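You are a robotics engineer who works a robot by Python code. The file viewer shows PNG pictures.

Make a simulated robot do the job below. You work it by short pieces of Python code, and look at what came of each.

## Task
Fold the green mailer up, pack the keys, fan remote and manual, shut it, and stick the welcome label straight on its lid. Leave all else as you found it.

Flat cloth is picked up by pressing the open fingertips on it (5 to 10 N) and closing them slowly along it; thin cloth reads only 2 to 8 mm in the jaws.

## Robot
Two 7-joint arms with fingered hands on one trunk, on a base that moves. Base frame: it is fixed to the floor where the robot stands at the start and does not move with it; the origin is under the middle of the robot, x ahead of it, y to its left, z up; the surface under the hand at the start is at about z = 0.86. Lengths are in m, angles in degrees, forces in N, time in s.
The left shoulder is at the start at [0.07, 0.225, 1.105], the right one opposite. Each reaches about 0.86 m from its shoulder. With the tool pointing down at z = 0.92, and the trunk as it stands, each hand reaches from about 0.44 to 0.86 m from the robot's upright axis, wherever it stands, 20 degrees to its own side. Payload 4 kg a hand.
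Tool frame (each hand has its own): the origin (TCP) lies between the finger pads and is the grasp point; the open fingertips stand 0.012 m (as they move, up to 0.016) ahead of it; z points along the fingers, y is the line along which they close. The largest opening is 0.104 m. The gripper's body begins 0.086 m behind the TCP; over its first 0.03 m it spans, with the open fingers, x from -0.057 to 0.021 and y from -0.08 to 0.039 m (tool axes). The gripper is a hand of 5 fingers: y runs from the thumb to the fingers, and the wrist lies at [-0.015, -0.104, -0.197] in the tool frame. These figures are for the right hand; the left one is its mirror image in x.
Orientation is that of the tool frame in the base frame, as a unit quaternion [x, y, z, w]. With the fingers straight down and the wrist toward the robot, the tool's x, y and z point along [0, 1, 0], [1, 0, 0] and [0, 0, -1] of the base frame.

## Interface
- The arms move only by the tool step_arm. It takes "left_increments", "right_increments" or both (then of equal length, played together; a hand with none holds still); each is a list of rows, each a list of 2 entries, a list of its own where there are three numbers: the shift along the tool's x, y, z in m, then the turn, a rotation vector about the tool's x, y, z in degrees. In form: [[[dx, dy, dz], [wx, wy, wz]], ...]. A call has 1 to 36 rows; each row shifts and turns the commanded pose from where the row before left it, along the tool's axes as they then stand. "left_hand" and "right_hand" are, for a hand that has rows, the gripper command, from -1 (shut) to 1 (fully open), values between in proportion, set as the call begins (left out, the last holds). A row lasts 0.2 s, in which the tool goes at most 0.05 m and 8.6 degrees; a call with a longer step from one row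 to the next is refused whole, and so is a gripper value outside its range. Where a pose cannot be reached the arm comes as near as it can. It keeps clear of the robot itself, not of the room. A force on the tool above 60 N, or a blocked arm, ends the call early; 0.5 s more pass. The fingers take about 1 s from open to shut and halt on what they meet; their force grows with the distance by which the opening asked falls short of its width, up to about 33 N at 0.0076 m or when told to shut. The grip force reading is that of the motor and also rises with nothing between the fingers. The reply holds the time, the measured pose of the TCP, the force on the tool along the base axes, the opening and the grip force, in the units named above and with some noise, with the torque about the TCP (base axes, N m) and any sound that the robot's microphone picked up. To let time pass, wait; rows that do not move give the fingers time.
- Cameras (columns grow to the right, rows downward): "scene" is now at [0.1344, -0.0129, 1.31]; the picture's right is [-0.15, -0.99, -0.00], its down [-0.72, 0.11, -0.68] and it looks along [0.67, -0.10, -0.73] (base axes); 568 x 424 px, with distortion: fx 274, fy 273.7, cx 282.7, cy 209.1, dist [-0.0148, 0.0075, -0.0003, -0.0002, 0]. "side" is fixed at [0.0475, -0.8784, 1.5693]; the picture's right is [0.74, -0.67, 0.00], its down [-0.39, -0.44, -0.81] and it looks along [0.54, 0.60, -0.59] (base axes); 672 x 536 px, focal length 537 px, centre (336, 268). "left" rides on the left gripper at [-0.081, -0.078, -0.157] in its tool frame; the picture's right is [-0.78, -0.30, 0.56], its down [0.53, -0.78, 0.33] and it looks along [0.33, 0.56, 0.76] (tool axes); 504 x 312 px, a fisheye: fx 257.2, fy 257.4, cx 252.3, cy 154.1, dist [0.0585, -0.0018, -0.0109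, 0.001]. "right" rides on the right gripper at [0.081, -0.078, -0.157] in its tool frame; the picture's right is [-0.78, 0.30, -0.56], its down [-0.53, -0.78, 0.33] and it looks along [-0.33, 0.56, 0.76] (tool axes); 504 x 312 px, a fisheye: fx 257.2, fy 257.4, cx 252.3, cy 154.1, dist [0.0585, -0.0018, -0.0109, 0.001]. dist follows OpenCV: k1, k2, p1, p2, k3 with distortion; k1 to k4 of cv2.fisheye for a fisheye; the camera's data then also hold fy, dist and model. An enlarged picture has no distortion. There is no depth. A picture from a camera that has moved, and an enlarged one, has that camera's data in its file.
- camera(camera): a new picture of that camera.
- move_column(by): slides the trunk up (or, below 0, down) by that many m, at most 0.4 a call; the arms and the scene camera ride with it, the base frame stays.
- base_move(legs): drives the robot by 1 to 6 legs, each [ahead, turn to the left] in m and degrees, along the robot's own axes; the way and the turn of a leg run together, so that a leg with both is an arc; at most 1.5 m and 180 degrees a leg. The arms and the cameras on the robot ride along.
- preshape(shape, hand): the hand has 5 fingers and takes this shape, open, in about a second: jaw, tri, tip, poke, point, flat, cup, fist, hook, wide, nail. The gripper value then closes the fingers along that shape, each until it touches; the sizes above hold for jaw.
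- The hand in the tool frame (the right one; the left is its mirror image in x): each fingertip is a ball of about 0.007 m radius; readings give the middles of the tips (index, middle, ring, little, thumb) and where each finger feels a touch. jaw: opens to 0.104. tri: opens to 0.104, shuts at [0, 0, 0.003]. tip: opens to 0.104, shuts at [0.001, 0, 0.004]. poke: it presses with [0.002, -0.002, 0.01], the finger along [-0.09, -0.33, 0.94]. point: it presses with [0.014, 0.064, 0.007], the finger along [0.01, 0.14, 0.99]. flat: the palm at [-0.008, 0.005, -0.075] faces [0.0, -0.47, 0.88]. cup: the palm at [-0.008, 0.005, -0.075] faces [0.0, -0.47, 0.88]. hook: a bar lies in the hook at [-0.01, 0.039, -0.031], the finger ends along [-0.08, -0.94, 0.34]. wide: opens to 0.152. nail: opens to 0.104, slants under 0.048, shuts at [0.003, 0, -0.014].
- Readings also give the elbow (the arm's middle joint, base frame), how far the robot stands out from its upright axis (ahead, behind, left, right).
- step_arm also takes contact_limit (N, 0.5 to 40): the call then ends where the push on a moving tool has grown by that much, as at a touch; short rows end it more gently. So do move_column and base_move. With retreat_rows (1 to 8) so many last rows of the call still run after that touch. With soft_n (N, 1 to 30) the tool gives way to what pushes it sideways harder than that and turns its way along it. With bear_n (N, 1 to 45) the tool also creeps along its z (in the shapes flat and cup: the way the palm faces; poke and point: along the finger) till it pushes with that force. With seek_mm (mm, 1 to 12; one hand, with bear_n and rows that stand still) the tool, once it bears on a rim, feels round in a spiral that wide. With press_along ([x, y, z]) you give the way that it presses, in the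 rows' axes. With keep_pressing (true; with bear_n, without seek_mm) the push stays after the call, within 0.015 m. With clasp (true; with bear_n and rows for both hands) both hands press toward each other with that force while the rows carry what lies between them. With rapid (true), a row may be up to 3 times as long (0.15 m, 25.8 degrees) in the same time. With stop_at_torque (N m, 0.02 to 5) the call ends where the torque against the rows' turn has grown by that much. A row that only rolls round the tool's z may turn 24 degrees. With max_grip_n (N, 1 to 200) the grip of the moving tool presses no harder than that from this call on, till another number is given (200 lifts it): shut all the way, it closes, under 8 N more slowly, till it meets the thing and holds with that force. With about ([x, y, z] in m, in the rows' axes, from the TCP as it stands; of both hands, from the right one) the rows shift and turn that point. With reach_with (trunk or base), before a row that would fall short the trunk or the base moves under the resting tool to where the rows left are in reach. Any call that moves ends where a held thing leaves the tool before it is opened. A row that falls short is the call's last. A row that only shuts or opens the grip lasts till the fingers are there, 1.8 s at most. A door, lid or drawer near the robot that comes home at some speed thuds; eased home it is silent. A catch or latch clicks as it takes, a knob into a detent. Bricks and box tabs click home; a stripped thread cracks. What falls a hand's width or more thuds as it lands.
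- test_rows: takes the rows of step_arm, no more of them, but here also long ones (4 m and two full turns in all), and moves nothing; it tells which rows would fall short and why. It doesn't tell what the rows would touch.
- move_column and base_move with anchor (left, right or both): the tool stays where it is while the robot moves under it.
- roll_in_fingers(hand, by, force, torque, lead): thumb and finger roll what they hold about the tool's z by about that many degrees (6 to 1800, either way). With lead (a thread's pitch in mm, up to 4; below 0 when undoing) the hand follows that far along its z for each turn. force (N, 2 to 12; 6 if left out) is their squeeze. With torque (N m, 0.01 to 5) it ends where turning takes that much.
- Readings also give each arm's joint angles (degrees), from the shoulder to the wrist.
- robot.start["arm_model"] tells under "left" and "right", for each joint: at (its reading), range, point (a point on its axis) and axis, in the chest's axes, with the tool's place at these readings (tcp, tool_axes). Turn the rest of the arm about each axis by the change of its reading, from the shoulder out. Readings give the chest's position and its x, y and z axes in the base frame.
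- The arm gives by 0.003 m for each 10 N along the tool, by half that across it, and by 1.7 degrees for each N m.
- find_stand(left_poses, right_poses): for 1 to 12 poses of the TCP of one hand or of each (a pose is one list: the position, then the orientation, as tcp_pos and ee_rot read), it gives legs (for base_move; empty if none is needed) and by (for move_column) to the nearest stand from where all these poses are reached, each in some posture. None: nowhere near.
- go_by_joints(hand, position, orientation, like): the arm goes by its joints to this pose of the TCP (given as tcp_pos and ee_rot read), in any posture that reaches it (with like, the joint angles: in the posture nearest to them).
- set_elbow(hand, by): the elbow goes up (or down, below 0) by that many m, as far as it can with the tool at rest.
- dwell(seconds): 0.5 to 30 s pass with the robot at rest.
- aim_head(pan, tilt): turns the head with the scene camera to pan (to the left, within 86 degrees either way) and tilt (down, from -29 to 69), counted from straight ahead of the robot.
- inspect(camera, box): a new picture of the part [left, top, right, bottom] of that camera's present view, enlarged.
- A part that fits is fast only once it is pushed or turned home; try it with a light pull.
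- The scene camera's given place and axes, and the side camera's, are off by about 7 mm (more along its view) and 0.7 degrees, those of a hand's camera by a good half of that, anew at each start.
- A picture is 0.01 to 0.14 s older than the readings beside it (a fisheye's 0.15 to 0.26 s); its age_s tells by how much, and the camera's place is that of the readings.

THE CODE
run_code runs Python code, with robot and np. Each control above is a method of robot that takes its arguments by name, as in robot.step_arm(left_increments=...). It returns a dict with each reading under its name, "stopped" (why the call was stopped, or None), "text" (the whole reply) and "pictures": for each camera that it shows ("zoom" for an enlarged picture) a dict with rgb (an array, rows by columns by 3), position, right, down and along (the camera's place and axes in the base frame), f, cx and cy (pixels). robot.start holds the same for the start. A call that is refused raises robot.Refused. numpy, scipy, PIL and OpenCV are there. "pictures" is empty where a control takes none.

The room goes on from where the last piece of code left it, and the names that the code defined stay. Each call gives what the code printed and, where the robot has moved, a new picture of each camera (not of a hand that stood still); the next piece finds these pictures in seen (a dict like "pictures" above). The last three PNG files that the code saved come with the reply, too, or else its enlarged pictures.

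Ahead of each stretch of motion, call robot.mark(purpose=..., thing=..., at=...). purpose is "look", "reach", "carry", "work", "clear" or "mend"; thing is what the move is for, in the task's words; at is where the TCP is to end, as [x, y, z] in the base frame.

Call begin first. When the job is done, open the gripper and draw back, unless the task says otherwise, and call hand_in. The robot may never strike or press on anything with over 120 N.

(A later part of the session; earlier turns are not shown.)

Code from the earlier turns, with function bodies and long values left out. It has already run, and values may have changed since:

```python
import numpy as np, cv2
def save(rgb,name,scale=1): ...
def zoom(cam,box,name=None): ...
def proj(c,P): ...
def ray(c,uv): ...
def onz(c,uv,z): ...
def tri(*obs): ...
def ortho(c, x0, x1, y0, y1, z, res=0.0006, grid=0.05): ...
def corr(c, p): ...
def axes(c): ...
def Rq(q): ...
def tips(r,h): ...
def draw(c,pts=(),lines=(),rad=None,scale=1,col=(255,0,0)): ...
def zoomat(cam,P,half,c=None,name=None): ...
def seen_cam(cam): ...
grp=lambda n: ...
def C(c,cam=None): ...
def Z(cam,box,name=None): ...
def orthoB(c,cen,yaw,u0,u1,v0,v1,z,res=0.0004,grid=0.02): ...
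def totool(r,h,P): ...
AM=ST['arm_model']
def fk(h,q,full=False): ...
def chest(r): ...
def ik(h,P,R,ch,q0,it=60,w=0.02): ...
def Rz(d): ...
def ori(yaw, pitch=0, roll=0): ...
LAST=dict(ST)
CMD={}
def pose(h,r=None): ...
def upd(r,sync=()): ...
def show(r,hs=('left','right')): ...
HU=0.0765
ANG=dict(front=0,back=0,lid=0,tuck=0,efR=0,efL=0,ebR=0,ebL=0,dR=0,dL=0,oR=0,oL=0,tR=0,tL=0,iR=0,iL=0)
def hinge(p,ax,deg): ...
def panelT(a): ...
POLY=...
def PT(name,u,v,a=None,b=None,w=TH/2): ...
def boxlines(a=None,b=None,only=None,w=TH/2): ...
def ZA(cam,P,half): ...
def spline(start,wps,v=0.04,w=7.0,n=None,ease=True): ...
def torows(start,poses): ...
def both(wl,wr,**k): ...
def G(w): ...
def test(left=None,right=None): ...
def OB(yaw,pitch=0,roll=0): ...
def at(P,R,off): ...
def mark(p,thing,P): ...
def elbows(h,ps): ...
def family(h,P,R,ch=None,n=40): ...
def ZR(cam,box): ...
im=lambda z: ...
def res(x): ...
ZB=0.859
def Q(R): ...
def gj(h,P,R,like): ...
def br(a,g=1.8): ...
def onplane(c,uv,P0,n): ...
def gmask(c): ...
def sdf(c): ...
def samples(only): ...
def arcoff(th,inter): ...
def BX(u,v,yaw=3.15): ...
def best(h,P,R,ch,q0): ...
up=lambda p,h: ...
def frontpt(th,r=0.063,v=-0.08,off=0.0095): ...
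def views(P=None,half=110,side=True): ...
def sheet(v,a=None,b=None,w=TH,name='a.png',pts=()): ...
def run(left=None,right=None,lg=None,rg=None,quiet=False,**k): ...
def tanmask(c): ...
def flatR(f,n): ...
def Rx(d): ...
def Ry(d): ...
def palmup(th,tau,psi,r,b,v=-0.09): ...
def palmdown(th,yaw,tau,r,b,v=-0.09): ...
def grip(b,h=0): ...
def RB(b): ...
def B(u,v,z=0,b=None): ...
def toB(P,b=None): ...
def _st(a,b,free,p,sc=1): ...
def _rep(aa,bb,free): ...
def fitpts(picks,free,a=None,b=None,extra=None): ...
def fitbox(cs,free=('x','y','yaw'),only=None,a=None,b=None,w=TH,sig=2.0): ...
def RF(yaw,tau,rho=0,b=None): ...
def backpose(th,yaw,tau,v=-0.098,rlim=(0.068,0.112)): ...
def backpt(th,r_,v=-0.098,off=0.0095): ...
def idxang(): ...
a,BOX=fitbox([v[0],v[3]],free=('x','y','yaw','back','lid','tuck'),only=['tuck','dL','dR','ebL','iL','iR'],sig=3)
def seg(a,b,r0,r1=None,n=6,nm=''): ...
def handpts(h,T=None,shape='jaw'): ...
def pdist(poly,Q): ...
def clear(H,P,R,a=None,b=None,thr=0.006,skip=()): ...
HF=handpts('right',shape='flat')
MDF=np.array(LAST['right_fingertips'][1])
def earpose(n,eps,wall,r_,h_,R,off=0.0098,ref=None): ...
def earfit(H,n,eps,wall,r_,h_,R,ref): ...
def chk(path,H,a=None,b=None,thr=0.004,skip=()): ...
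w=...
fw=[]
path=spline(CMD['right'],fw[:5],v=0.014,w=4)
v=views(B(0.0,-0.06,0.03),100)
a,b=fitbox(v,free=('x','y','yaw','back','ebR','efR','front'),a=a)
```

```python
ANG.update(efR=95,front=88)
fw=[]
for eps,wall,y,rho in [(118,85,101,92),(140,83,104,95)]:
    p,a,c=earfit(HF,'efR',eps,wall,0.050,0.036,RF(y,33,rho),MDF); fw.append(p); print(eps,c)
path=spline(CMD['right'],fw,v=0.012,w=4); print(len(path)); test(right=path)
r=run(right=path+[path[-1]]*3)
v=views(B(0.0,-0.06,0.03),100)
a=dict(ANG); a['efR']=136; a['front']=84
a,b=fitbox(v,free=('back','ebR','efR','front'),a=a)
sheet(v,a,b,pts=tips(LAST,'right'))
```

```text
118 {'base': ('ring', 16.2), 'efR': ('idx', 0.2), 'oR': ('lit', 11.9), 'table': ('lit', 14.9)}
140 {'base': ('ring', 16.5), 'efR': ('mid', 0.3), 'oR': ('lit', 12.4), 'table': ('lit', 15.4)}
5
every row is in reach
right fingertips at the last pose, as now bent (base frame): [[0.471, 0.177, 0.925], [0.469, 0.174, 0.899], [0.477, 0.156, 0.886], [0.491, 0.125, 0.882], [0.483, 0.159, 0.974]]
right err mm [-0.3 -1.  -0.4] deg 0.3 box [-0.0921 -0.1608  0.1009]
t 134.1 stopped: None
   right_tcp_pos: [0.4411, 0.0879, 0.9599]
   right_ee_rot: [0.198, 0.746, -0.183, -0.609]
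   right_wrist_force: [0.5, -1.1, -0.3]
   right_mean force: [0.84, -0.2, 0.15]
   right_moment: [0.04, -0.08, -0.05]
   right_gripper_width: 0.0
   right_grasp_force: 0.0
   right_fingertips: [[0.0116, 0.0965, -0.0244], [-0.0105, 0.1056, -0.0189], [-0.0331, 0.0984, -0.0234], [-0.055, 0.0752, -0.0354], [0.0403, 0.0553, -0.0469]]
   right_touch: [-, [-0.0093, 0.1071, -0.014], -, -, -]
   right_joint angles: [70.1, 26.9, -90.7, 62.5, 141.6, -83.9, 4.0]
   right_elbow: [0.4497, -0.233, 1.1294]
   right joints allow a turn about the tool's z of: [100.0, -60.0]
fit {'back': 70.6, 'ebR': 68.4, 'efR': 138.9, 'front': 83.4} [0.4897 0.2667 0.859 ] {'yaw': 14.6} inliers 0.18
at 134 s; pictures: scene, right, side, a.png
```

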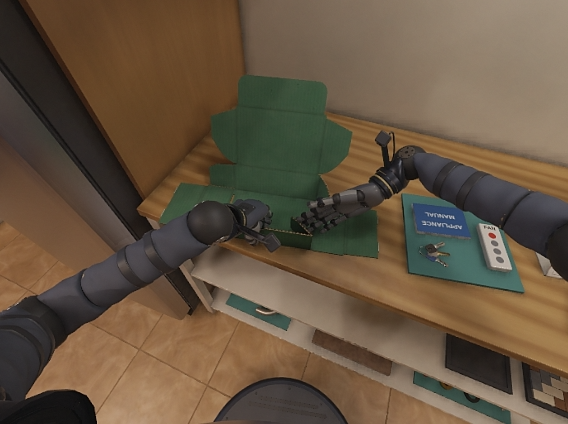

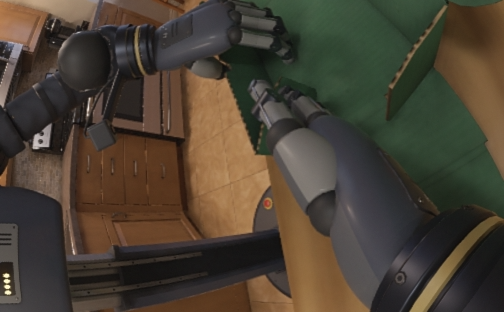

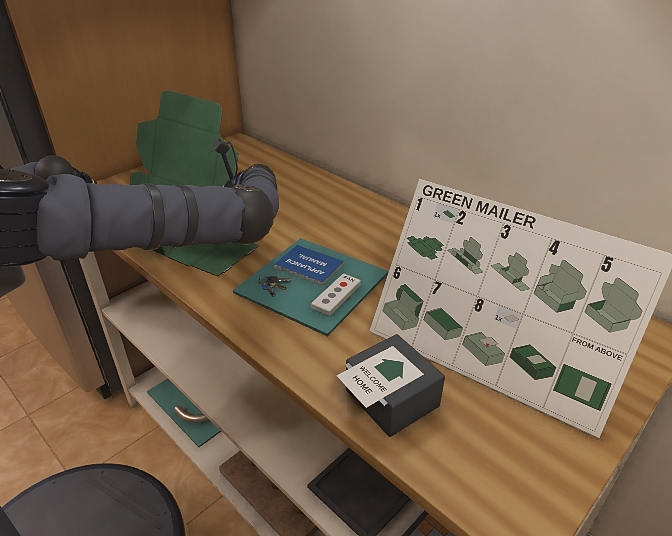

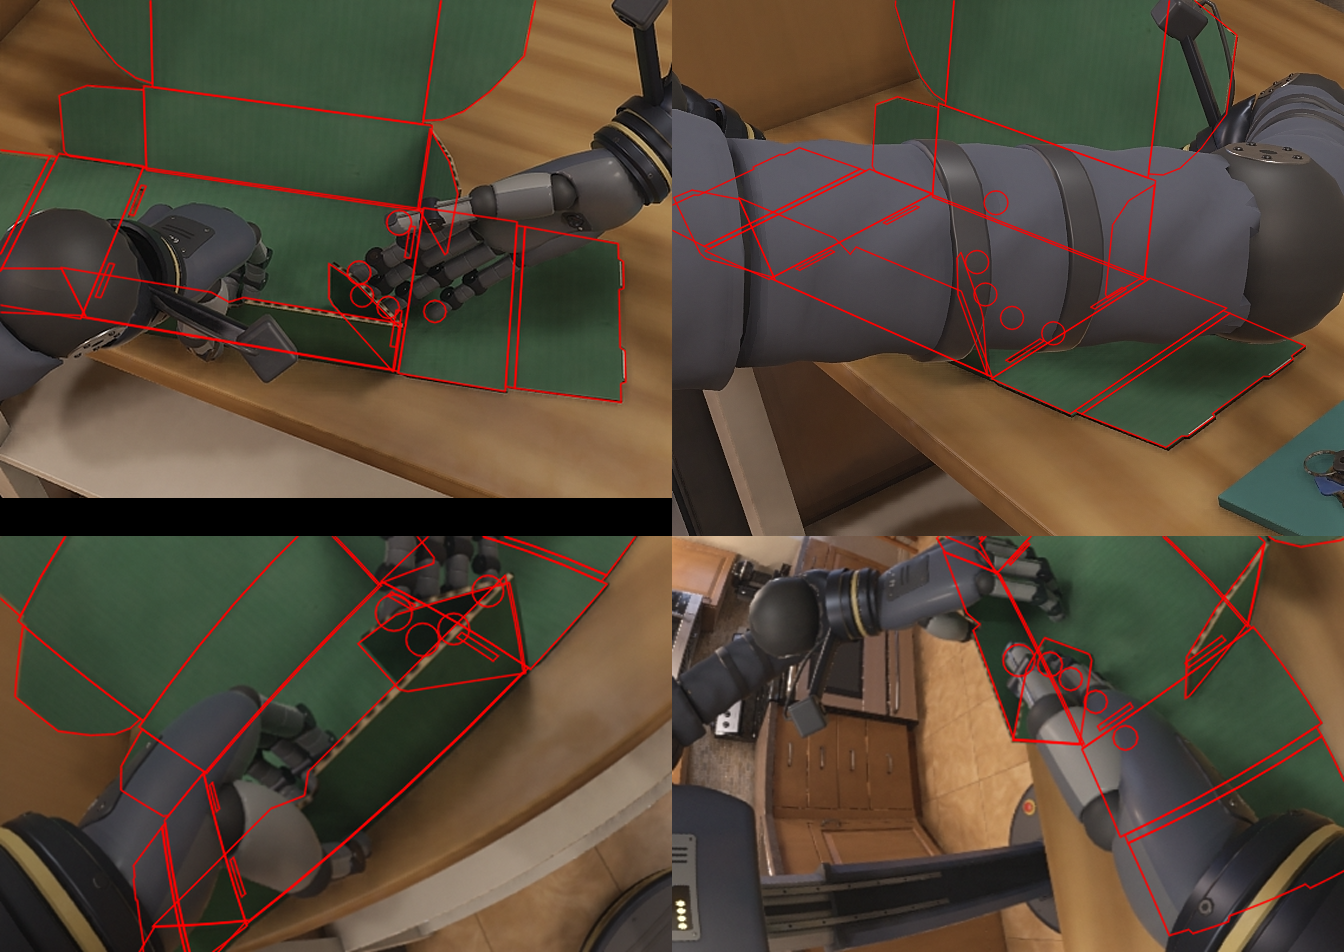

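```python
print(AM['right']['range'])
for k in ('oR','tR','iR','ebR','efR','front','dR','tuck','lid'): print(k,np.round(POLY[k],4).tolist())
JO=np.array([[0.006,0.059,0.003],[-0.011,0.059,0.004],[-0.028,0.06,0],[-0.043,0.057,-0.019],[0,-0.06,0.002]])
JS=np.array([[0.006,0.007,0.004],[-0.011,0.007,0.004],[-0.027,0.008,0],[-0.042,0.01,-0.012],[0,-0.008,0.003]])
def jaw(w): k=w/0.104; return JS*(1-k)+JO*k
def HJ(h,w): 
    T=jaw(w)*(np.array([-1,1,1]) if h=='left' else 1); return handpts(h,T,'jaw')
print(LAST['left_fingertips'],LAST['left_gripper_width'],LAST['left_wrist_force'],LAST['left_joint angles'])
def pitched(deg,b=None):
    b=dict(b or BOX); hp=B(HU,0,0,b); b['pitch']=deg; b['c']=hp-RB(b)@np.array([HU,0,0]); return b
a0=dict(ANG); a0.update(efR=72,front=80)
for pit in (16,20,24):
  bp=pitched(pit); print('pit',pit,'front z',np.round(B(-HU,0,0,bp),3))
  for roll in (0,-10,-20):
    for p in (35,42):
      R=OB(90,p,roll); H=HJ('right',0.0)
      P=B(-0.05,-0.262,0.02); W=P+H[0]@R.T; P[2]+=ZB+0.004-(W[:,2]-H[1]).min()
      W=P+H[0]@R.T; iw=[i for i,n in enumerate(H[2]) if n=='wrist']
      print('  ',roll,p,np.round(toB(P),3),clear(H,P,R,a0,bp,thr=0.02),'wrist',np.round(W[iw[-1]],3))
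```

```text
[[-66.0, 170.0], [-23.0, 147.0], [-147.0, 147.0], [2.0, 144.0], [-164.0, 164.0], [-115.0, 115.0], [-172.0, 172.0]]
oR [[-0.078, -0.1185], [-0.078, -0.194], [0.078, -0.194], [0.078, -0.1185]]
tR [[-0.074, -0.194], [-0.074, -0.2005], [0.074, -0.2005], [0.074, -0.194]]
iR [[-0.074, -0.2005], [-0.071, -0.2735], [-0.056, -0.2735], [-0.054, -0.277], [-0.028, -0.277], [-0.026, -0.2735], [0.026, -0.2735], [0.028, -0.277], [0.054, -0.277], [0.056, -0.2735], [0.071, -0.2735], [0.074, -0.2005]]
ebR [[0.079, -0.1155], [0.079, -0.184], [0.083, -0.188], [0.134, -0.188], [0.1465, -0.163], [0.1495, -0.1155]]
efR [[-0.079, -0.1155], [-0.079, -0.184], [-0.083, -0.188], [-0.134, -0.188], [-0.1465, -0.163], [-0.1495, -0.1155]]
front [[-0.0765, -0.1155], [-0.151, -0.1155], [-0.151, -0.011], [-0.141, 0.0], [-0.151, 0.011], [-0.151, 0.1155], [-0.0765, 0.1155]]
dR [[0.156, -0.108], [0.159, -0.122], [0.168, -0.137], [0.187, -0.154], [0.217, -0.173], [0.273, -0.173], [0.296, -0.108]]
tuck [[0.303, -0.103], [0.353, -0.103], [0.367, -0.097], [0.373, -0.083], [0.373, 0.083], [0.367, 0.097], [0.353, 0.103], [0.303, 0.103]]
lid [[0.153, -0.108], [0.303, -0.108], [0.303, 0.108], [0.153, 0.108]]
[[-0.0059, 0.0284, 0.004], [0.0115, 0.0229, 0.0025], [0.0283, 0.0201, 0.0001], [0.0423, 0.0232, -0.0117], [-0.0002, -0.0206, 0.0016]] 0.0359 [-0.6, 3.0, 29.4] [24.4, 36.1, -45.6, 119.8, 19.2, -74.8, 39.6]
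pit 16 front z [0.421 0.249 0.901]
   0 35 [-0.05  -0.262  0.019] {'iR': ('idx', -7.7), 'table': ('th', 4.0)} wrist [ 0.572 -0.187  0.98 ]
   0 42 [-0.05  -0.262  0.021] {'iR': ('idx', -8.5), 'table': ('th', 4.0)} wrist [ 0.575 -0.198  0.957]
   -10 35 [-0.05  -0.262  0.019] {'iR': ('ring', -7.3), 'table': ('th', 4.0)} wrist [ 0.555 -0.192  0.981]
   -10 42 [-0.05  -0.262  0.021] {'iR': ('mid', -8.2), 'table': ('th', 4.0)} wrist [ 0.561 -0.201  0.959]
   -20 35 [-0.05  -0.262  0.019] {'iR': ('idx', -8.1), 'table': ('th', 4.0)} wrist [ 0.537 -0.196  0.978]
   -20 42 [-0.05  -0.262  0.021] {'iR': ('mid', -8.2), 'table': ('th', 4.0)} wrist [ 0.548 -0.205  0.958]
pit 20 front z [0.425 0.25  0.911]
   0 35 [-0.05  -0.262  0.019] {'iR': ('lit', -7.4), 'table': ('th', 4.0)} wrist [ 0.572 -0.187  0.98 ]
   0 42 [-0.05  -0.262  0.021] {'iR': ('idx', -8.7), 'table': ('th', 4.0)} wrist [ 0.575 -0.198  0.957]
   -10 35 [-0.05  -0.262  0.019] {'iR': ('ring', -7.9), 'table': ('th', 4.0)} wrist [ 0.555 -0.192  0.981]
   -10 42 [-0.05  -0.262  0.021] {'iR': ('ring', -8.2), 'table': ('th', 4.0)} wrist [ 0.561 -0.201  0.959]
   -20 35 [-0.05  -0.262  0.019] {'iR': ('mid', -8.7), 'table': ('th', 4.0)} wrist [ 0.537 -0.196  0.978]
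   -20 42 [-0.05  -0.262  0.021] {'iR': ('mid', -7.8), 'table': ('th', 4.0)} wrist [ 0.548 -0.205  0.958]
pit 24 front z [0.428 0.251 0.921]
   0 35 [-0.05  -0.262  0.019] {'iR': ('lit', -7.7), 'table': ('th', 4.0)} wrist [ 0.572 -0.187  0.98 ]
   0 42 [-0.05  -0.262  0.021] {'iR': ('ring', -8.2), 'table': ('th', 4.0)} wrist [ 0.575 -0.198  0.957]
   -10 35 [-0.05  -0.262  0.019] {'iR': ('mid', -9.0), 'table': ('th', 4.0)} wrist [ 0.555 -0.192  0.981]
   -10 42 [-0.05  -0.262  0.021] {'iR': ('ring', -8.5), 'table': ('th', 4.0)} wrist [ 0.561 -0.201  0.959]
   -20 35 [-0.05  -0.262  0.019] {'iR': ('ring', -8.5), 'table': ('th', 4.0)} wrist [ 0.537 -0.196  0.978]
   -20 42 [-0.05  -0.262  0.021] {'iR': ('mid', -8.8), 'table': ('th', 4.0)} wrist [ 0.548 -0.205  0.958]
at 134 s; pictures: none, as the robot has not moved
```

```python
from matplotlib.path import Path as _P
```

```text
Traceback (most recent call last):
  File "code83", line 1, in <module>
    from matplotlib.path import Path as _P
ModuleNotFoundError: No module named 'matplotlib'
at 134 s; pictures: none, as the robot has not moved
```

```python
OBST={'mat':([(0.716,-0.028),(0.484,-0.087),(0.544,-0.319),(0.776,-0.260)],0.866),
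      'manual':([(0.681,-0.059),(0.595,-0.085),(0.632,-0.204),(0.717,-0.179)],0.878),
      'keys':([(0.52,-0.09),(0.60,-0.09),(0.60,-0.17),(0.52,-0.17)],0.873),
      'remote':([(0.574,-0.254),(0.696,-0.226),(0.706,-0.266),(0.584,-0.294)],0.886)}
def obst(H,P,R,thr=0.012):
    W=P+H[0]@R.T; out={}
    for n,(pl,z) in OBST.items():
        c=np.array(pl,np.float32); dh=np.array([max(0,-cv2.pointPolygonTest(c*1000,(float(w[0]*1000),float(w[1]*1000)),True)/1000) for w in W])
        d=np.hypot(dh,np.maximum(W[:,2]-z,0))-H[1]; i=d.argmin()
        if d[i]<thr: out[n]=(H[2][i],round(float(d[i])*1000,1))
    return out
H0=HJ('right',0.0)
for pit in (20,25,30):
  bp=pitched(pit)
  for roll in (0,-12):
    for p in (38,45):
      R=OB(90,p,roll)
      for s in np.arange(0.24,0.30,0.001):
        P=B(-0.048,-s,0.02); W=P+H0[0]@R.T; P[2]+=ZB+0.004-(W[:,2]-H0[1]).min()
        c=clear(H0,P,R,a0,bp,thr=0.02)
        if c.get('iR',('',9))[1]>0: break
      print(pit,roll,p,'tips',np.round(toB(P+jaw(0)[:3]@R.T),3).tolist(),c,obst(H0,P,R,0.02))
```

```text
20 0 38 tips [[-0.054, -0.29, 0.02], [-0.037, -0.29, 0.02], [-0.021, -0.292, 0.024]] {'iR': ('mid', 0.6), 'table': ('th', 4.0)} {'mat': ('th', 3.6), 'keys': ('thP', 5.1)}
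20 0 45 tips [[-0.054, -0.286, 0.025], [-0.037, -0.286, 0.025], [-0.021, -0.288, 0.028]] {'iR': ('mid', 0.1), 'table': ('th', 4.0)} {'mat': ('thP', 4.4), 'keys': ('thP', 4.8), 'remote': ('wrist', 16.1)}
20 -12 38 tips [[-0.054, -0.29, 0.019], [-0.037, -0.29, 0.023], [-0.023, -0.292, 0.03]] {'iR': ('mid', 0.3), 'table': ('th', 4.0)} {'mat': ('th', 3.2), 'keys': ('thP', 3.7)}
20 -12 45 tips [[-0.054, -0.286, 0.024], [-0.038, -0.286, 0.027], [-0.023, -0.288, 0.034]] {'iR': ('mid', 0.1), 'table': ('th', 4.0)} {'mat': ('thP', 4.1), 'keys': ('thP', 4.1), 'remote': ('wrist', 18.0)}
25 0 38 tips [[-0.054, -0.291, 0.02], [-0.037, -0.291, 0.02], [-0.021, -0.293, 0.024]] {'iR': ('mid', -0.7), 'table': ('th', 4.0)} {'mat': ('th', 2.7), 'keys': ('thP', 4.7)}
25 0 45 tips [[-0.054, -0.287, 0.025], [-0.037, -0.287, 0.025], [-0.021, -0.289, 0.028]] {'iR': ('mid', 0.6), 'table': ('th', 4.0)} {'mat': ('thP', 3.9), 'keys': ('thP', 4.1), 'remote': ('wrist', 15.8)}
25 -12 38 tips [[-0.054, -0.29, 0.019], [-0.037, -0.29, 0.023], [-0.023, -0.292, 0.03]] {'iR': ('mid', 0.6), 'table': ('th', 4.0)} {'mat': ('th', 3.2), 'keys': ('thP', 3.7)}
25 -12 45 tips [[-0.054, -0.286, 0.024], [-0.038, -0.286, 0.027], [-0.023, -0.288, 0.034]] {'iR': ('mid', 0.2), 'table': ('th', 4.0)} {'mat': ('thP', 4.1), 'keys': ('thP', 4.1), 'remote': ('wrist', 18.0)}
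30 0 38 tips [[-0.054, -0.289, 0.02], [-0.037, -0.289, 0.02], [-0.021, -0.291, 0.024]] {'iR': ('mid', 0.5), 'table': ('th', 4.0)} {'mat': ('th', 4.4), 'keys': ('thP', 5.6)}
30 0 45 tips [[-0.054, -0.287, 0.025], [-0.037, -0.287, 0.025], [-0.021, -0.289, 0.028]] {'iR': ('mid', 0.7), 'table': ('th', 4.0)} {'mat': ('thP', 3.9), 'keys': ('thP', 4.1), 'remote': ('wrist', 15.8)}
30 -12 38 tips [[-0.054, -0.287, 0.019], [-0.037, -0.287, 0.023], [-0.023, -0.289, 0.03]] {'iR': ('ring', 0.2), 'table': ('th', 4.0)} {'mat': ('thP', 4.6), 'keys': ('thP', 5.4)}
30 -12 45 tips [[-0.054, -0.283, 0.024], [-0.038, -0.283, 0.027], [-0.023, -0.285, 0.034]] {'iR': ('ring', 1.0), 'table': ('th', 4.0)} {'mat': ('thP', 5.8), 'keys': ('thP', 4.5), 'remote': ('wrist', 18.9)}
at 134 s; pictures: none, as the robot has not moved
```

```python
pL,RL=pose('left'); CMD['left']=(pL+np.array([0,0,-0.016]),RL)
gL=(B(-0.0795,0.015,0.021),OB(0,5))
wl=[(pL+np.array([0,0,0.004]),RL),gL]
ready=at(B(-0.058,-0.298,0.0135),RF(82,19,0),MDF)
wr=[at(B(-0.028,-0.125,0.046),RF(98,33,88),MDF),at(B(-0.030,-0.175,0.060),RF(92,30,70),MDF),at(B(-0.045,-0.255,0.055),RF(85,22,25),MDF),at(B(-0.056,-0.296,0.030),RF(82,19,3),MDF),ready]
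pr=spline(CMD['right'],wr,v=0.03,w=7); print(len(pr))
a1=dict(ANG); a1.update(efR=75,front=82)
for i,(p,R) in enumerate(pr): print(i,np.round(toB(p+R@MDF),3),clear(HF,p,R,a1,thr=0.008),obst(HF,p,R,0.015))
n1=11
pl=spline(CMD['left'],wl,n=6); pl=pl+[pl[-1]]*(len(pr)-6)
test(left=pl,right=pr)
HL=handpts('left'); print(clear(HL,*gL,a1,thr=0.01))
bp=pitched(18); 
for s in (0.298,0.27,0.26,0.25):
    p,R=at(B(-0.058,-s,0.0125),RF(82,19,0),MDF); print(s,clear(HF,p,R,a1,bp,thr=0.02),obst(HF,p,R,0.02))
```

```text
17
0 [-0.038 -0.093  0.043] {'efR': ('midP', -8.6)} {}
1 [-0.03  -0.116  0.045] {'efR': ('mid', -8.5)} {}
2 [-0.028 -0.138  0.05 ] {'efR': ('idx', -4.3)} {}
3 [-0.029 -0.158  0.055] {} {}
4 [-0.03  -0.175  0.06 ] {} {}
5 [-0.031 -0.189  0.063] {} {}
6 [-0.032 -0.201  0.064] {} {}
7 [-0.034 -0.212  0.064] {} {}
8 [-0.036 -0.222  0.063] {} {}
9 [-0.038 -0.233  0.061] {} {}
10 [-0.041 -0.243  0.058] {} {}
11 [-0.045 -0.255  0.055] {} {}
12 [-0.048 -0.268  0.051] {} {}
13 [-0.051 -0.281  0.045] {} {}
14 [-0.054 -0.292  0.037] {} {}
15 [-0.057 -0.297  0.023] {} {}
16 [-0.058 -0.298  0.014] {'table': ('mid', 5.5)} {'mat': ('lit', 8.9), 'keys': ('lit', 12.4)}
every row is in reach
left fingertips at the last pose, as now bent (base frame): [[0.436, 0.263, 0.877], [0.427, 0.278, 0.878], [0.419, 0.294, 0.881], [0.418, 0.308, 0.894], [0.387, 0.257, 0.876]]
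right fingertips at the last pose, as now bent (base frame): [[0.487, -0.05, 0.875], [0.509, -0.037, 0.87], [0.532, -0.043, 0.873], [0.556, -0.065, 0.882], [0.463, -0.097, 0.89]]
{'base': ('idx', 8.5), 'table': ('th', 9.6)}
0.298 {'table': ('mid', 4.5)} {'mat': ('lit', 7.9), 'keys': ('lit', 11.4)}
0.27 {'iR': ('ring', 13.6), 'table': ('mid', 4.5)} {}
0.26 {'iR': ('ring', 9.3), 'table': ('mid', 4.5)} {}
0.25 {'iR': ('ring', 5.0), 'table': ('mid', 4.5)} {}
at 134 s; pictures: scene, side
```

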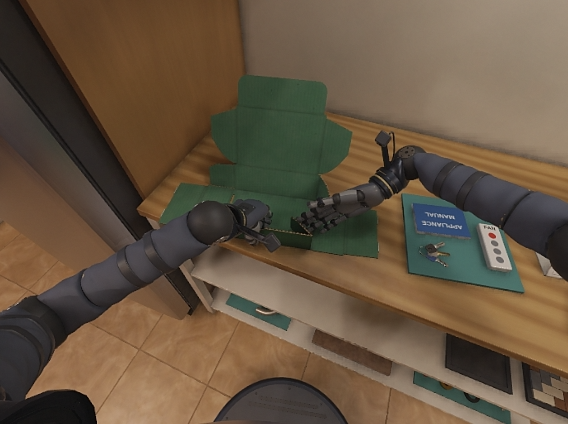

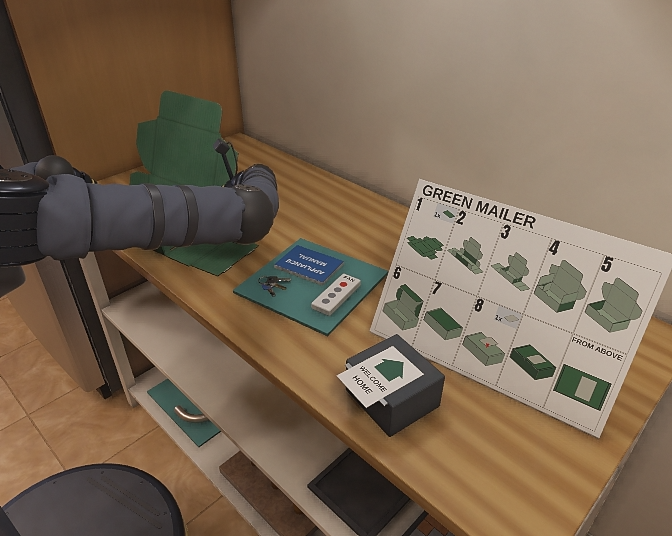

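```python
pl0=spline(CMD['left'],wl,n=7); pl=[CMD['left']]*5+pl0
mark('reach','right side panel of the mailer',ready[0])
r=run(left=pl,right=pr[:12])
CMD['left']=gL if np.linalg.norm(pose('left')[0]-gL[0])<0.003 else CMD['left']
r=run(left=[gL]*5,right=pr[12:],lg=-1,max_grip_n=20)
v=views(B(0.0,-0.08,0.03),110)
a,b=fitbox(v,free=('x','y','yaw','back','ebR','efR','front'),a=a1)
sheet(v,a,b,pts=tips(LAST,'right'))
```

```text
left err mm [-0.8  1.4 -0.4] deg 1.6 box [-0.0799  0.0166  0.0206]
right err mm [-1.8 -1.   0. ] deg 0.4 box [-0.0934 -0.351   0.0336]
t 137.7 stopped: None
   left_tcp_pos: [0.4082, 0.2626, 0.8796]
   left_ee_rot: [0.612, 0.79, 0.027, 0.015]
   left_wrist_force: [-0.2, 0.6, 0.2]
   left_moment: [0.03, 0.0, -0.01]
   left_gripper_width: 0.0347
   left_grasp_force: 0.1
   left_fingertips: [[-0.0059, 0.025, 0.004], [0.0103, 0.0255, 0.0038], [0.0287, 0.0246, 0.0006], [0.0423, 0.0268, -0.0124], [0.0005, -0.0262, 0.0027]]
   left_joint angles: [21.8, 32.8, -45.5, 124.5, 8.5, -86.8, 50.4]
   left_elbow: [0.0599, 0.4311, 0.9754]
   right_tcp_pos: [0.4878, -0.0965, 0.8926]
   right_ee_rot: [0.013, 0.978, 0.036, -0.203]
   right_wrist_force: [-0.3, -0.3, -0.5]
   right_moment: [0.01, 0.0, 0.01]
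   right_gripper_width: 0.0
   right_grasp_force: 0.1
   right_fingertips: [[0.0109, 0.0923, -0.0197], [-0.0105, 0.1056, -0.0189], [-0.0331, 0.0984, -0.0234], [-0.055, 0.0752, -0.0354], [0.0403, 0.0553, -0.0469]]
   right_joint angles: [60.3, 63.1, -80.4, 91.9, 124.6, -61.8, -52.6]
   right_elbow: [0.3637, -0.4185, 1.1545]
   left joints allow a turn about the tool's z of: [240.0, -60.0]
   right joints allow a turn about the tool's z of: [200.0, -130.0]
left err mm [-0.5  1.5 -0.3] deg 1.6 box [-0.0796  0.0166  0.0207]
right err mm [-1.  -1.1 -1.2] deg 0.5 box [-0.0833 -0.3983 -0.0247]
t 139.1 stopped: None
   left_tcp_pos: [0.4085, 0.2627, 0.8797]
   left_ee_rot: [0.612, 0.79, 0.027, 0.015]
   left_wrist_force: [0.8, -0.5, 0.2]
   left_moment: [0.01, 0.0, -0.03]
   left_gripper_width: 0.0
   left_grasp_force: 4.2
   left_fingertips: [[-0.0062, 0.0069, 0.0043], [0.0112, 0.006, 0.005], [0.0277, 0.0054, 0.0009], [0.0436, 0.0093, -0.012], [0.0008, -0.0092, 0.0034]]
   left_touch: [-, [0.0109, 0.0007, 0.0057], -, -, [0.0001, -0.0024, 0.0029]]
   left_joint angles: [21.9, 32.8, -45.5, 124.5, 8.5, -86.8, 50.4]
   left_elbow: [0.0607, 0.4316, 0.9719]
   right_tcp_pos: [0.5095, -0.1397, 0.8343]
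   right_ee_rot: [-0.056, 0.995, 0.081, -0.008]
   right_wrist_force: [-0.2, -0.4, -0.6]
   right_moment: [0.02, -0.03, 0.01]
   right_gripper_width: 0.0
   right_grasp_force: 0.1
   right_fingertips: [[0.011, 0.0927, -0.0209], [-0.0105, 0.1056, -0.0189], [-0.0331, 0.0984, -0.0234], [-0.055, 0.0752, -0.0354], [0.0403, 0.0553, -0.0469]]
   right_joint angles: [49.8, 69.8, -78.7, 93.6, 126.8, -46.4, -84.3]
   right_elbow: [0.3274, -0.4495, 1.1485]
   left joints allow a turn about the tool's z of: [240.0, -60.0]
   right joints allow a turn about the tool's z of: [30.0, -130.0]
fit {'back': 69.0, 'ebR': 68.0, 'efR': 71.4, 'front': 78.8} [0.4874 0.2668 0.859 ] {'yaw': 14.92} inliers 0.27
at 139 s; pictures: scene, right, left, side, a.png
```

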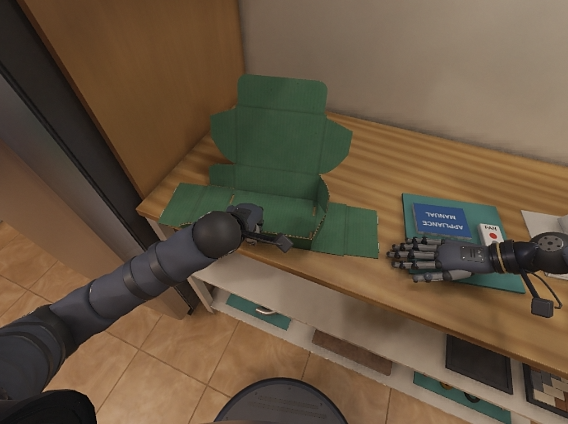

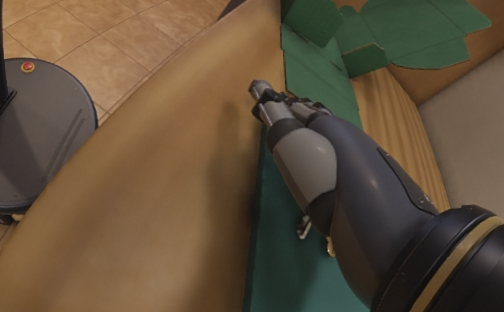

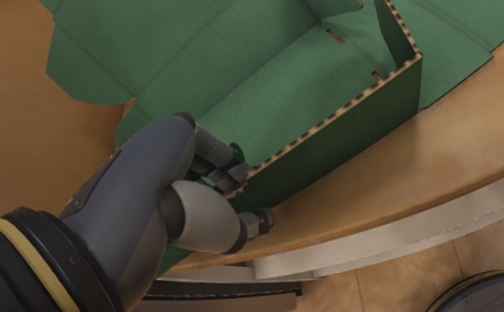

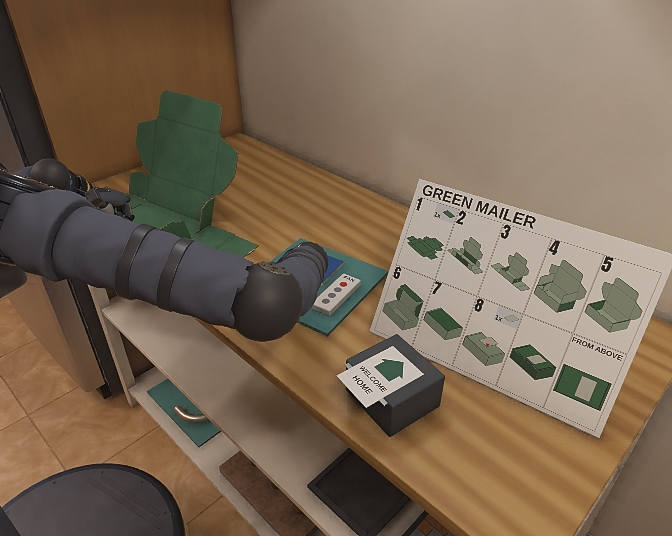

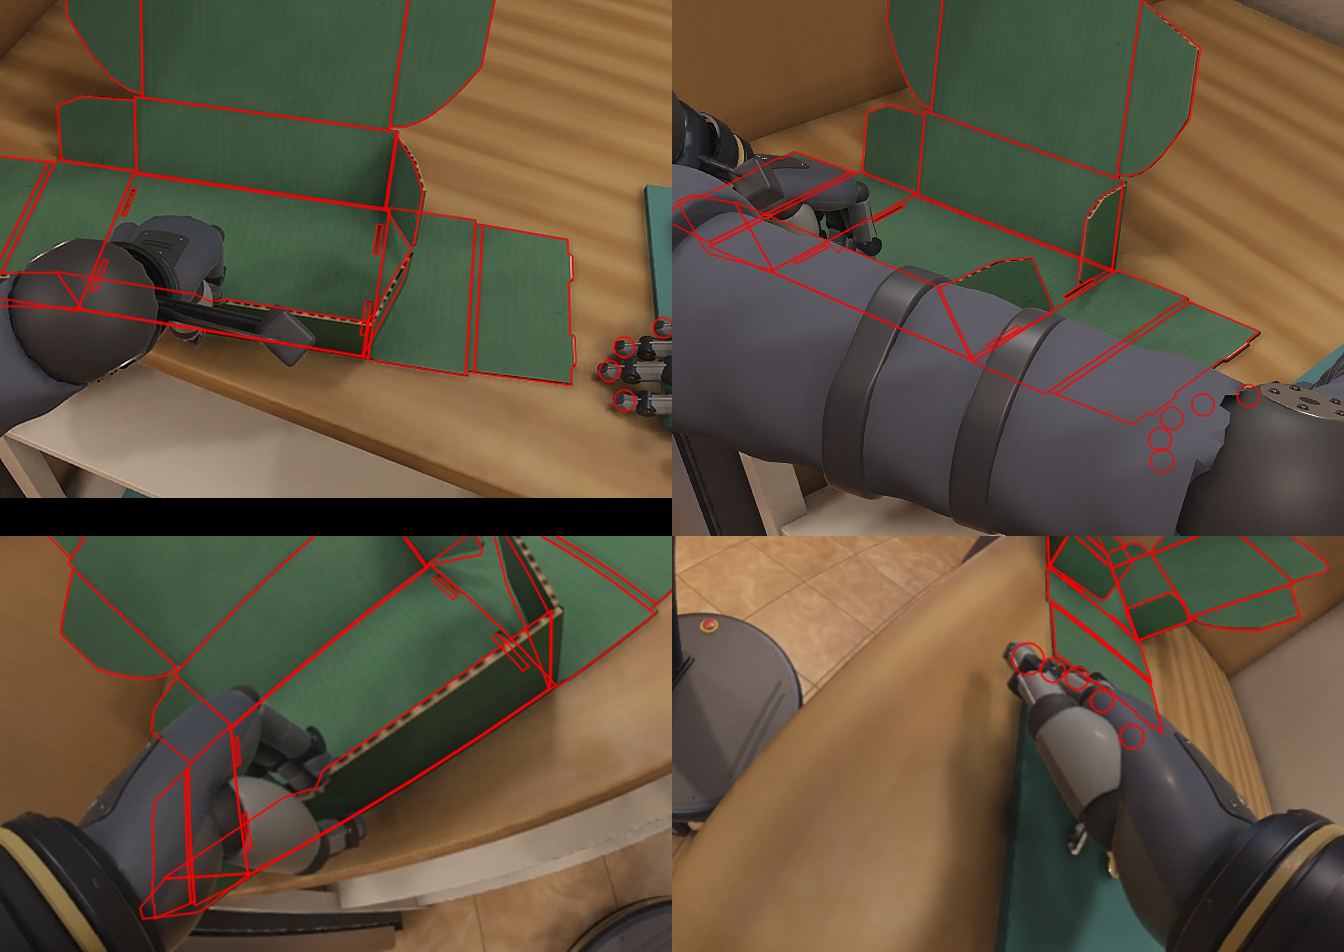

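```python
BOX.update(c=np.array([0.4885,0.2668,0.859]),yaw=14.8); ANG.update(back=69,ebR=68,efR=71,front=79)
gL=CMD['left']=pose('left'); gB=toB(gL[0])
def tiltL(d,k=0.8):
    bp=pitched(d); return (B(*gB,b=bp), Rz(BOX['yaw'])@Ry(d*k)@Rz(-BOX['yaw'])@gL[1])
pl=spline(CMD['left'],[tiltL(9),tiltL(19)],v=0.014,w=4); print(len(pl))
t=robot.test_rows(left_increments=torows(CMD['left'],pl))['text']; print(t)
mark('work','mailer, tilted to get under its right side panel',pl[-1][0])
r=run(left=pl)
v=views(B(0.0,-0.12,0.03),110)
a,b=fitbox(v,free=('x','y','z','yaw','pitch','roll','back','oR','front'),b=pitched(18))
sheet(v,a,b,pts=tips(LAST,'right'))
for s in (0.27,0.26,0.25):
    p,R=at(B(-0.058,-s,0.0125),RF(82,19,0),MDF); print(s,clear(HF,p,R,a,b,thr=0.02))
```

```text
6
every row is in reach
left fingertips at the last pose, as now bent (base frame): [[0.429, 0.261, 0.924], [0.424, 0.278, 0.923], [0.42, 0.294, 0.927], [0.421, 0.31, 0.939], [0.412, 0.263, 0.927]]
left err mm [-2.5 -2.8 -0.6] deg 0.3 box [-0.0663  0.0144  0.0694]
t 140.8 stopped: None
   left_tcp_pos: [0.4207, 0.2638, 0.9284]
   left_ee_rot: [0.61, 0.786, -0.078, -0.063]
   left_wrist_force: [-0.4, 0.3, -0.1]
   left_moment: [-0.03, -0.01, 0.01]
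   left_gripper_width: 0.0
   left_grasp_force: 20.1
   left_fingertips: [[-0.0069, 0.0058, 0.0029], [0.0099, 0.0047, 0.0043], [0.0276, 0.0021, -0.0002], [0.0431, 0.0031, -0.0123], [-0.0013, -0.0074, 0.0022]]
   left_touch: [[-0.0066, 0.0021, 0.004], [0.0103, 0.0006, 0.004], [0.0271, -0.0034, 0.0013], -, [0.0003, -0.0027, 0.002]]
   left_joint angles: [34.8, 26.1, -39.5, 116.9, 27.9, -104.5, 44.4]
   left_elbow: [0.1342, 0.42, 0.993]
   left joints allow a turn about the tool's z of: [220.0, -20.0]
fit {'back': 61.0, 'oR': -0.3, 'front': 80.9} [0.493  0.2767 0.8793] {'yaw': 20.88, 'pitch': 16.93, 'roll': -1.19} inliers 0.24
0.27 {'table': ('mid', 4.5)}
0.26 {'table': ('mid', 4.5)}
0.25 {'iR': ('lit', 17.2), 'table': ('mid', 4.5)}
at 141 s; pictures: scene, left, side, a.png
```

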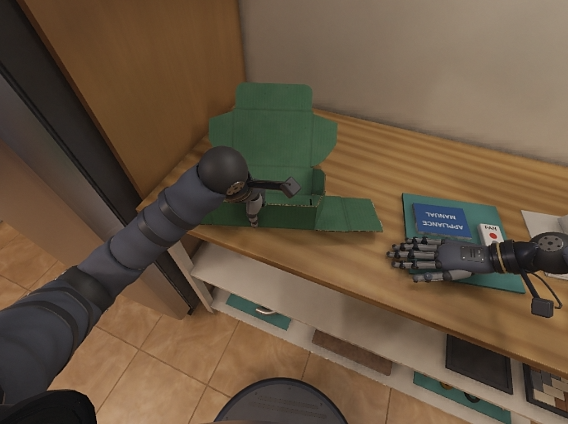

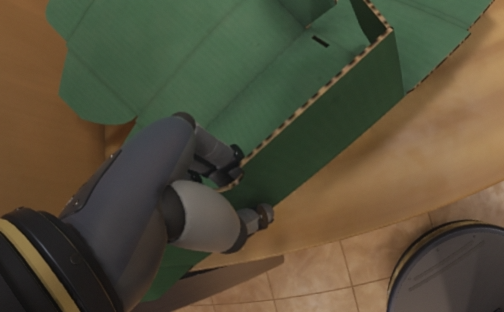

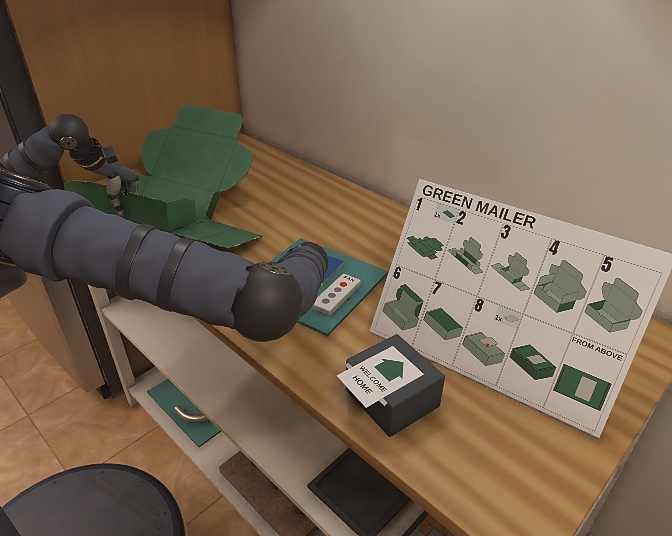

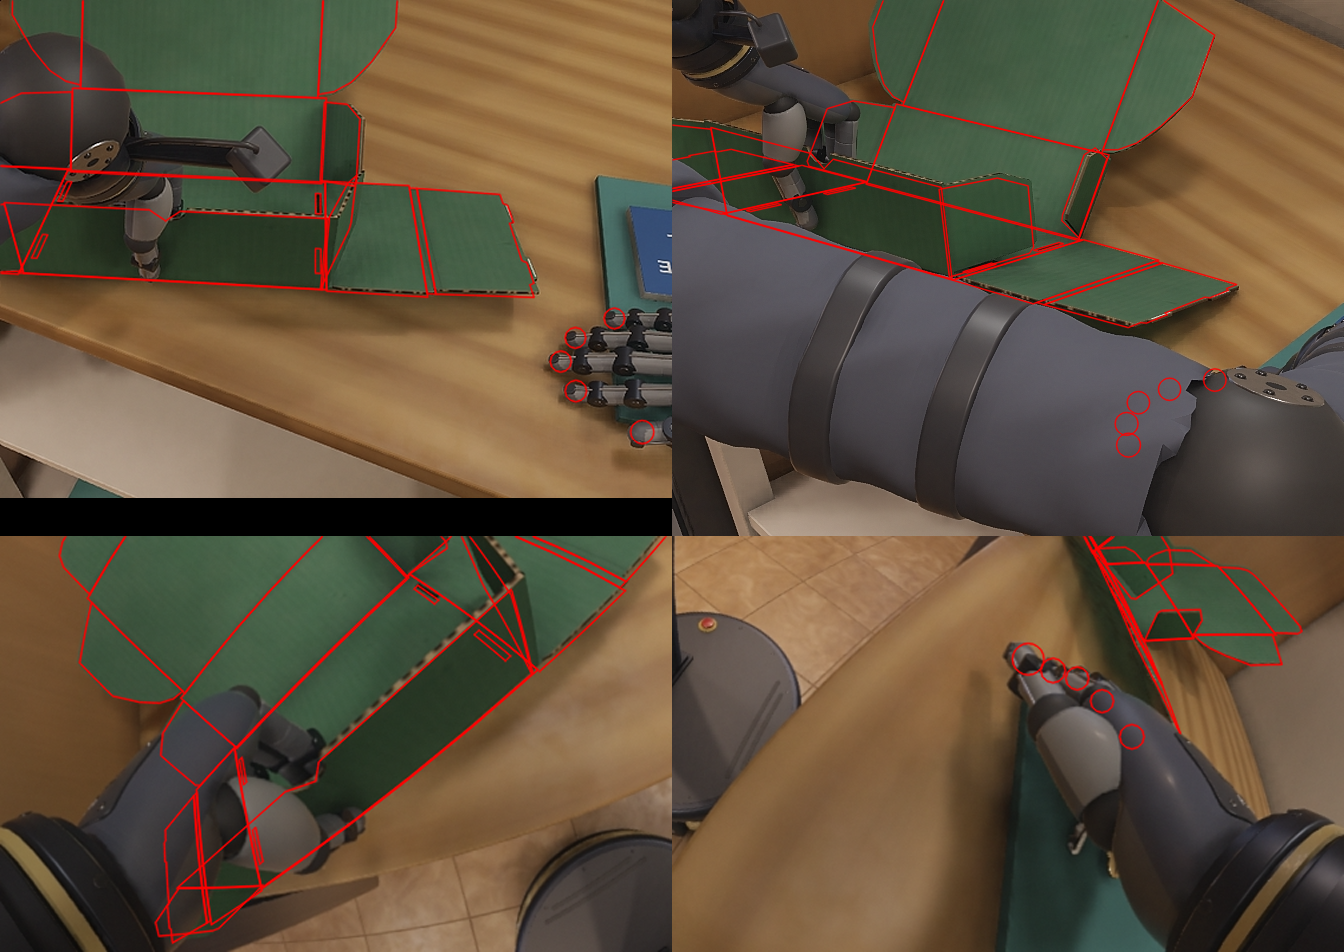

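```python
bt=b; hp=B(HU,0,0,bt); BOX.update(yaw=20.9); BOX['c']=np.array([*(hp-Rz(20.9)@np.array([HU,0,0]))[:2],ZB]); print(hp,BOX, 'left tcp in tilted box',toB(pose('left')[0],bt))
under=at(B(-0.052,-0.250,0.0125),RF(80,18,0),MDF)
pr=spline(CMD['right'],[at(B(-0.062,-0.282,0.0135),RF(79,18.5,0),MDF),under],v=0.022)
for i,(p,R) in enumerate(pr): print(i,np.round(toB(p+R@MDF),3),clear(HF,p,R,a,bt,thr=0.012),obst(HF,p,R,0.015))
```

```text
[0.56136137 0.3028096  0.85705786] {'c': array([0.48989473, 0.27551914, 0.859     ]), 'yaw': 20.9} left tcp in tilted box [-0.08330593  0.01314457  0.0261984 ]
0 [-0.084 -0.297  0.014] {'table': ('mid', 5.6)} {'mat': ('lit', 9.8), 'keys': ('lit', 14.5)}
1 [-0.067 -0.29   0.014] {'table': ('mid', 5.6)} {'mat': ('lit', 14.1)}
2 [-0.06  -0.277  0.013] {'table': ('mid', 5.4)} {}
3 [-0.055 -0.259  0.013] {'iR': ('ring', 9.3), 'table': ('mid', 4.9)} {}
4 [-0.052 -0.25   0.013] {'iR': ('ring', 5.4), 'table': ('mid', 4.5)} {}
at 141 s; pictures: none, as the robot has not moved
```

```python
mark('reach','underside of the right side panel',under[0])
r=run(right=pr)
gB=toB(pose('left')[0],bt); Rl0=gL[1]
def tl(d): return (B(*gB,b=pitched(d)), Rz(BOX['yaw'])@Ry(d*0.85)@Rz(-BOX['yaw'])@Rl0)
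dn=(B(-0.0815,0.013,0.0235),Rl0)
r2=at(B(-0.050,-0.243,0.030),RF(81,14,0),MDF)
pl,pr=both([tl(8),dn],[r2],v=0.014,w=4)
mark('work','right side panel of the mailer',r2[0])
r=run(left=pl,right=pr)
v=views(B(0.0,-0.12,0.03),110)
a2=dict(ANG); a2.update(oR=14,tR=3,iR=3,back=66)
a,b=fitbox(v,free=('x','y','yaw','pitch','roll','back','oR','iR','front'),a=a2)
sheet(v,a,b,pts=tips(LAST,'right'))
```

```text
right err mm [-1.  -1.9 -2.4] deg 0.3 box [-0.081  -0.3493 -0.0286]
t 142.3 stopped: None
   right_tcp_pos: [0.5388, -0.0797, 0.8304]
   right_ee_rot: [-0.093, 0.992, 0.087, -0.01]
   right_wrist_force: [-0.4, 0.3, -0.3]
   right_moment: [0.01, -0.02, 0.01]
   right_gripper_width: 0.0
   right_grasp_force: 0.1
   right_fingertips: [[0.0105, 0.0949, -0.02], [-0.0105, 0.1056, -0.0189], [-0.0331, 0.0984, -0.0234], [-0.055, 0.0752, -0.0354], [0.0403, 0.0553, -0.0469]]
   right_joint angles: [53.2, 58.3, -77.7, 85.3, 122.9, -50.8, -81.7]
   right_elbow: [0.3637, -0.4057, 1.1191]
   right joints allow a turn about the tool's z of: [30.0, -120.0]
left err mm [1.4 1.7 0.4] deg 0.1 box [-0.0796  0.0141  0.0239]
right err mm [-0.6 -1.1 -0.1] deg 0.2 box [-0.0762 -0.3392 -0.0158]
t 144.0 stopped: None
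   left_tcp_pos: [0.4105, 0.2603, 0.8829]
   left_ee_rot: [0.613, 0.79, 0.027, 0.014]
   left_wrist_force: [-1.1, 0.1, 0.8]
   left_moment: [-0.07, -0.03, -0.01]
   left_gripper_width: 0.0
   left_grasp_force: 19.9
   left_fingertips: [[-0.0069, 0.0058, 0.0029], [0.0099, 0.0047, 0.0043], [0.0276, 0.0021, -0.0002], [0.0431, 0.0031, -0.0123], [-0.0013, -0.0074, 0.0022]]
   left_touch: [[-0.0076, 0.0027, 0.0032], [0.0108, 0.0006, 0.0039], [0.0273, -0.0032, -0.0003], -, [0.0, -0.001, 0.002]]
   left_joint angles: [22.1, 31.9, -45.1, 124.0, 8.5, -87.2, 49.7]
   left_elbow: [0.0667, 0.4262, 0.9733]
   right_tcp_pos: [0.5397, -0.0686, 0.8432]
   right_ee_rot: [-0.104, 0.987, 0.122, -0.014]
   right_wrist_force: [0.4, -0.1, -0.2]
   right_moment: [0.0, 0.03, -0.06]
   right_gripper_width: 0.0
   right_grasp_force: 0.1
   right_fingertips: [[0.0121, 0.0933, -0.0215], [-0.0105, 0.1056, -0.0189], [-0.0331, 0.0984, -0.0234], [-0.055, 0.0752, -0.0354], [0.0403, 0.0553, -0.0469]]
   right_touch: [-, [-0.0098, 0.0852, -0.0506], -, -, -]
   right_joint angles: [52.9, 57.6, -76.4, 83.9, 127.9, -52.5, -86.1]
   right_elbow: [0.3655, -0.4003, 1.1215]
   left joints allow a turn about the tool's z of: [240.0, -60.0]
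   right joints allow a turn about the tool's z of: [40.0, -120.0]
fit {'back': 61.3, 'oR': 8.7, 'iR': 7.2, 'front': 82.8} [0.4939 0.2763 0.859 ] {'yaw': 22.66, 'pitch': -1.19, 'roll': -3.34} inliers 0.26
at 144 s; pictures: scene, right, left, side, a.png
```

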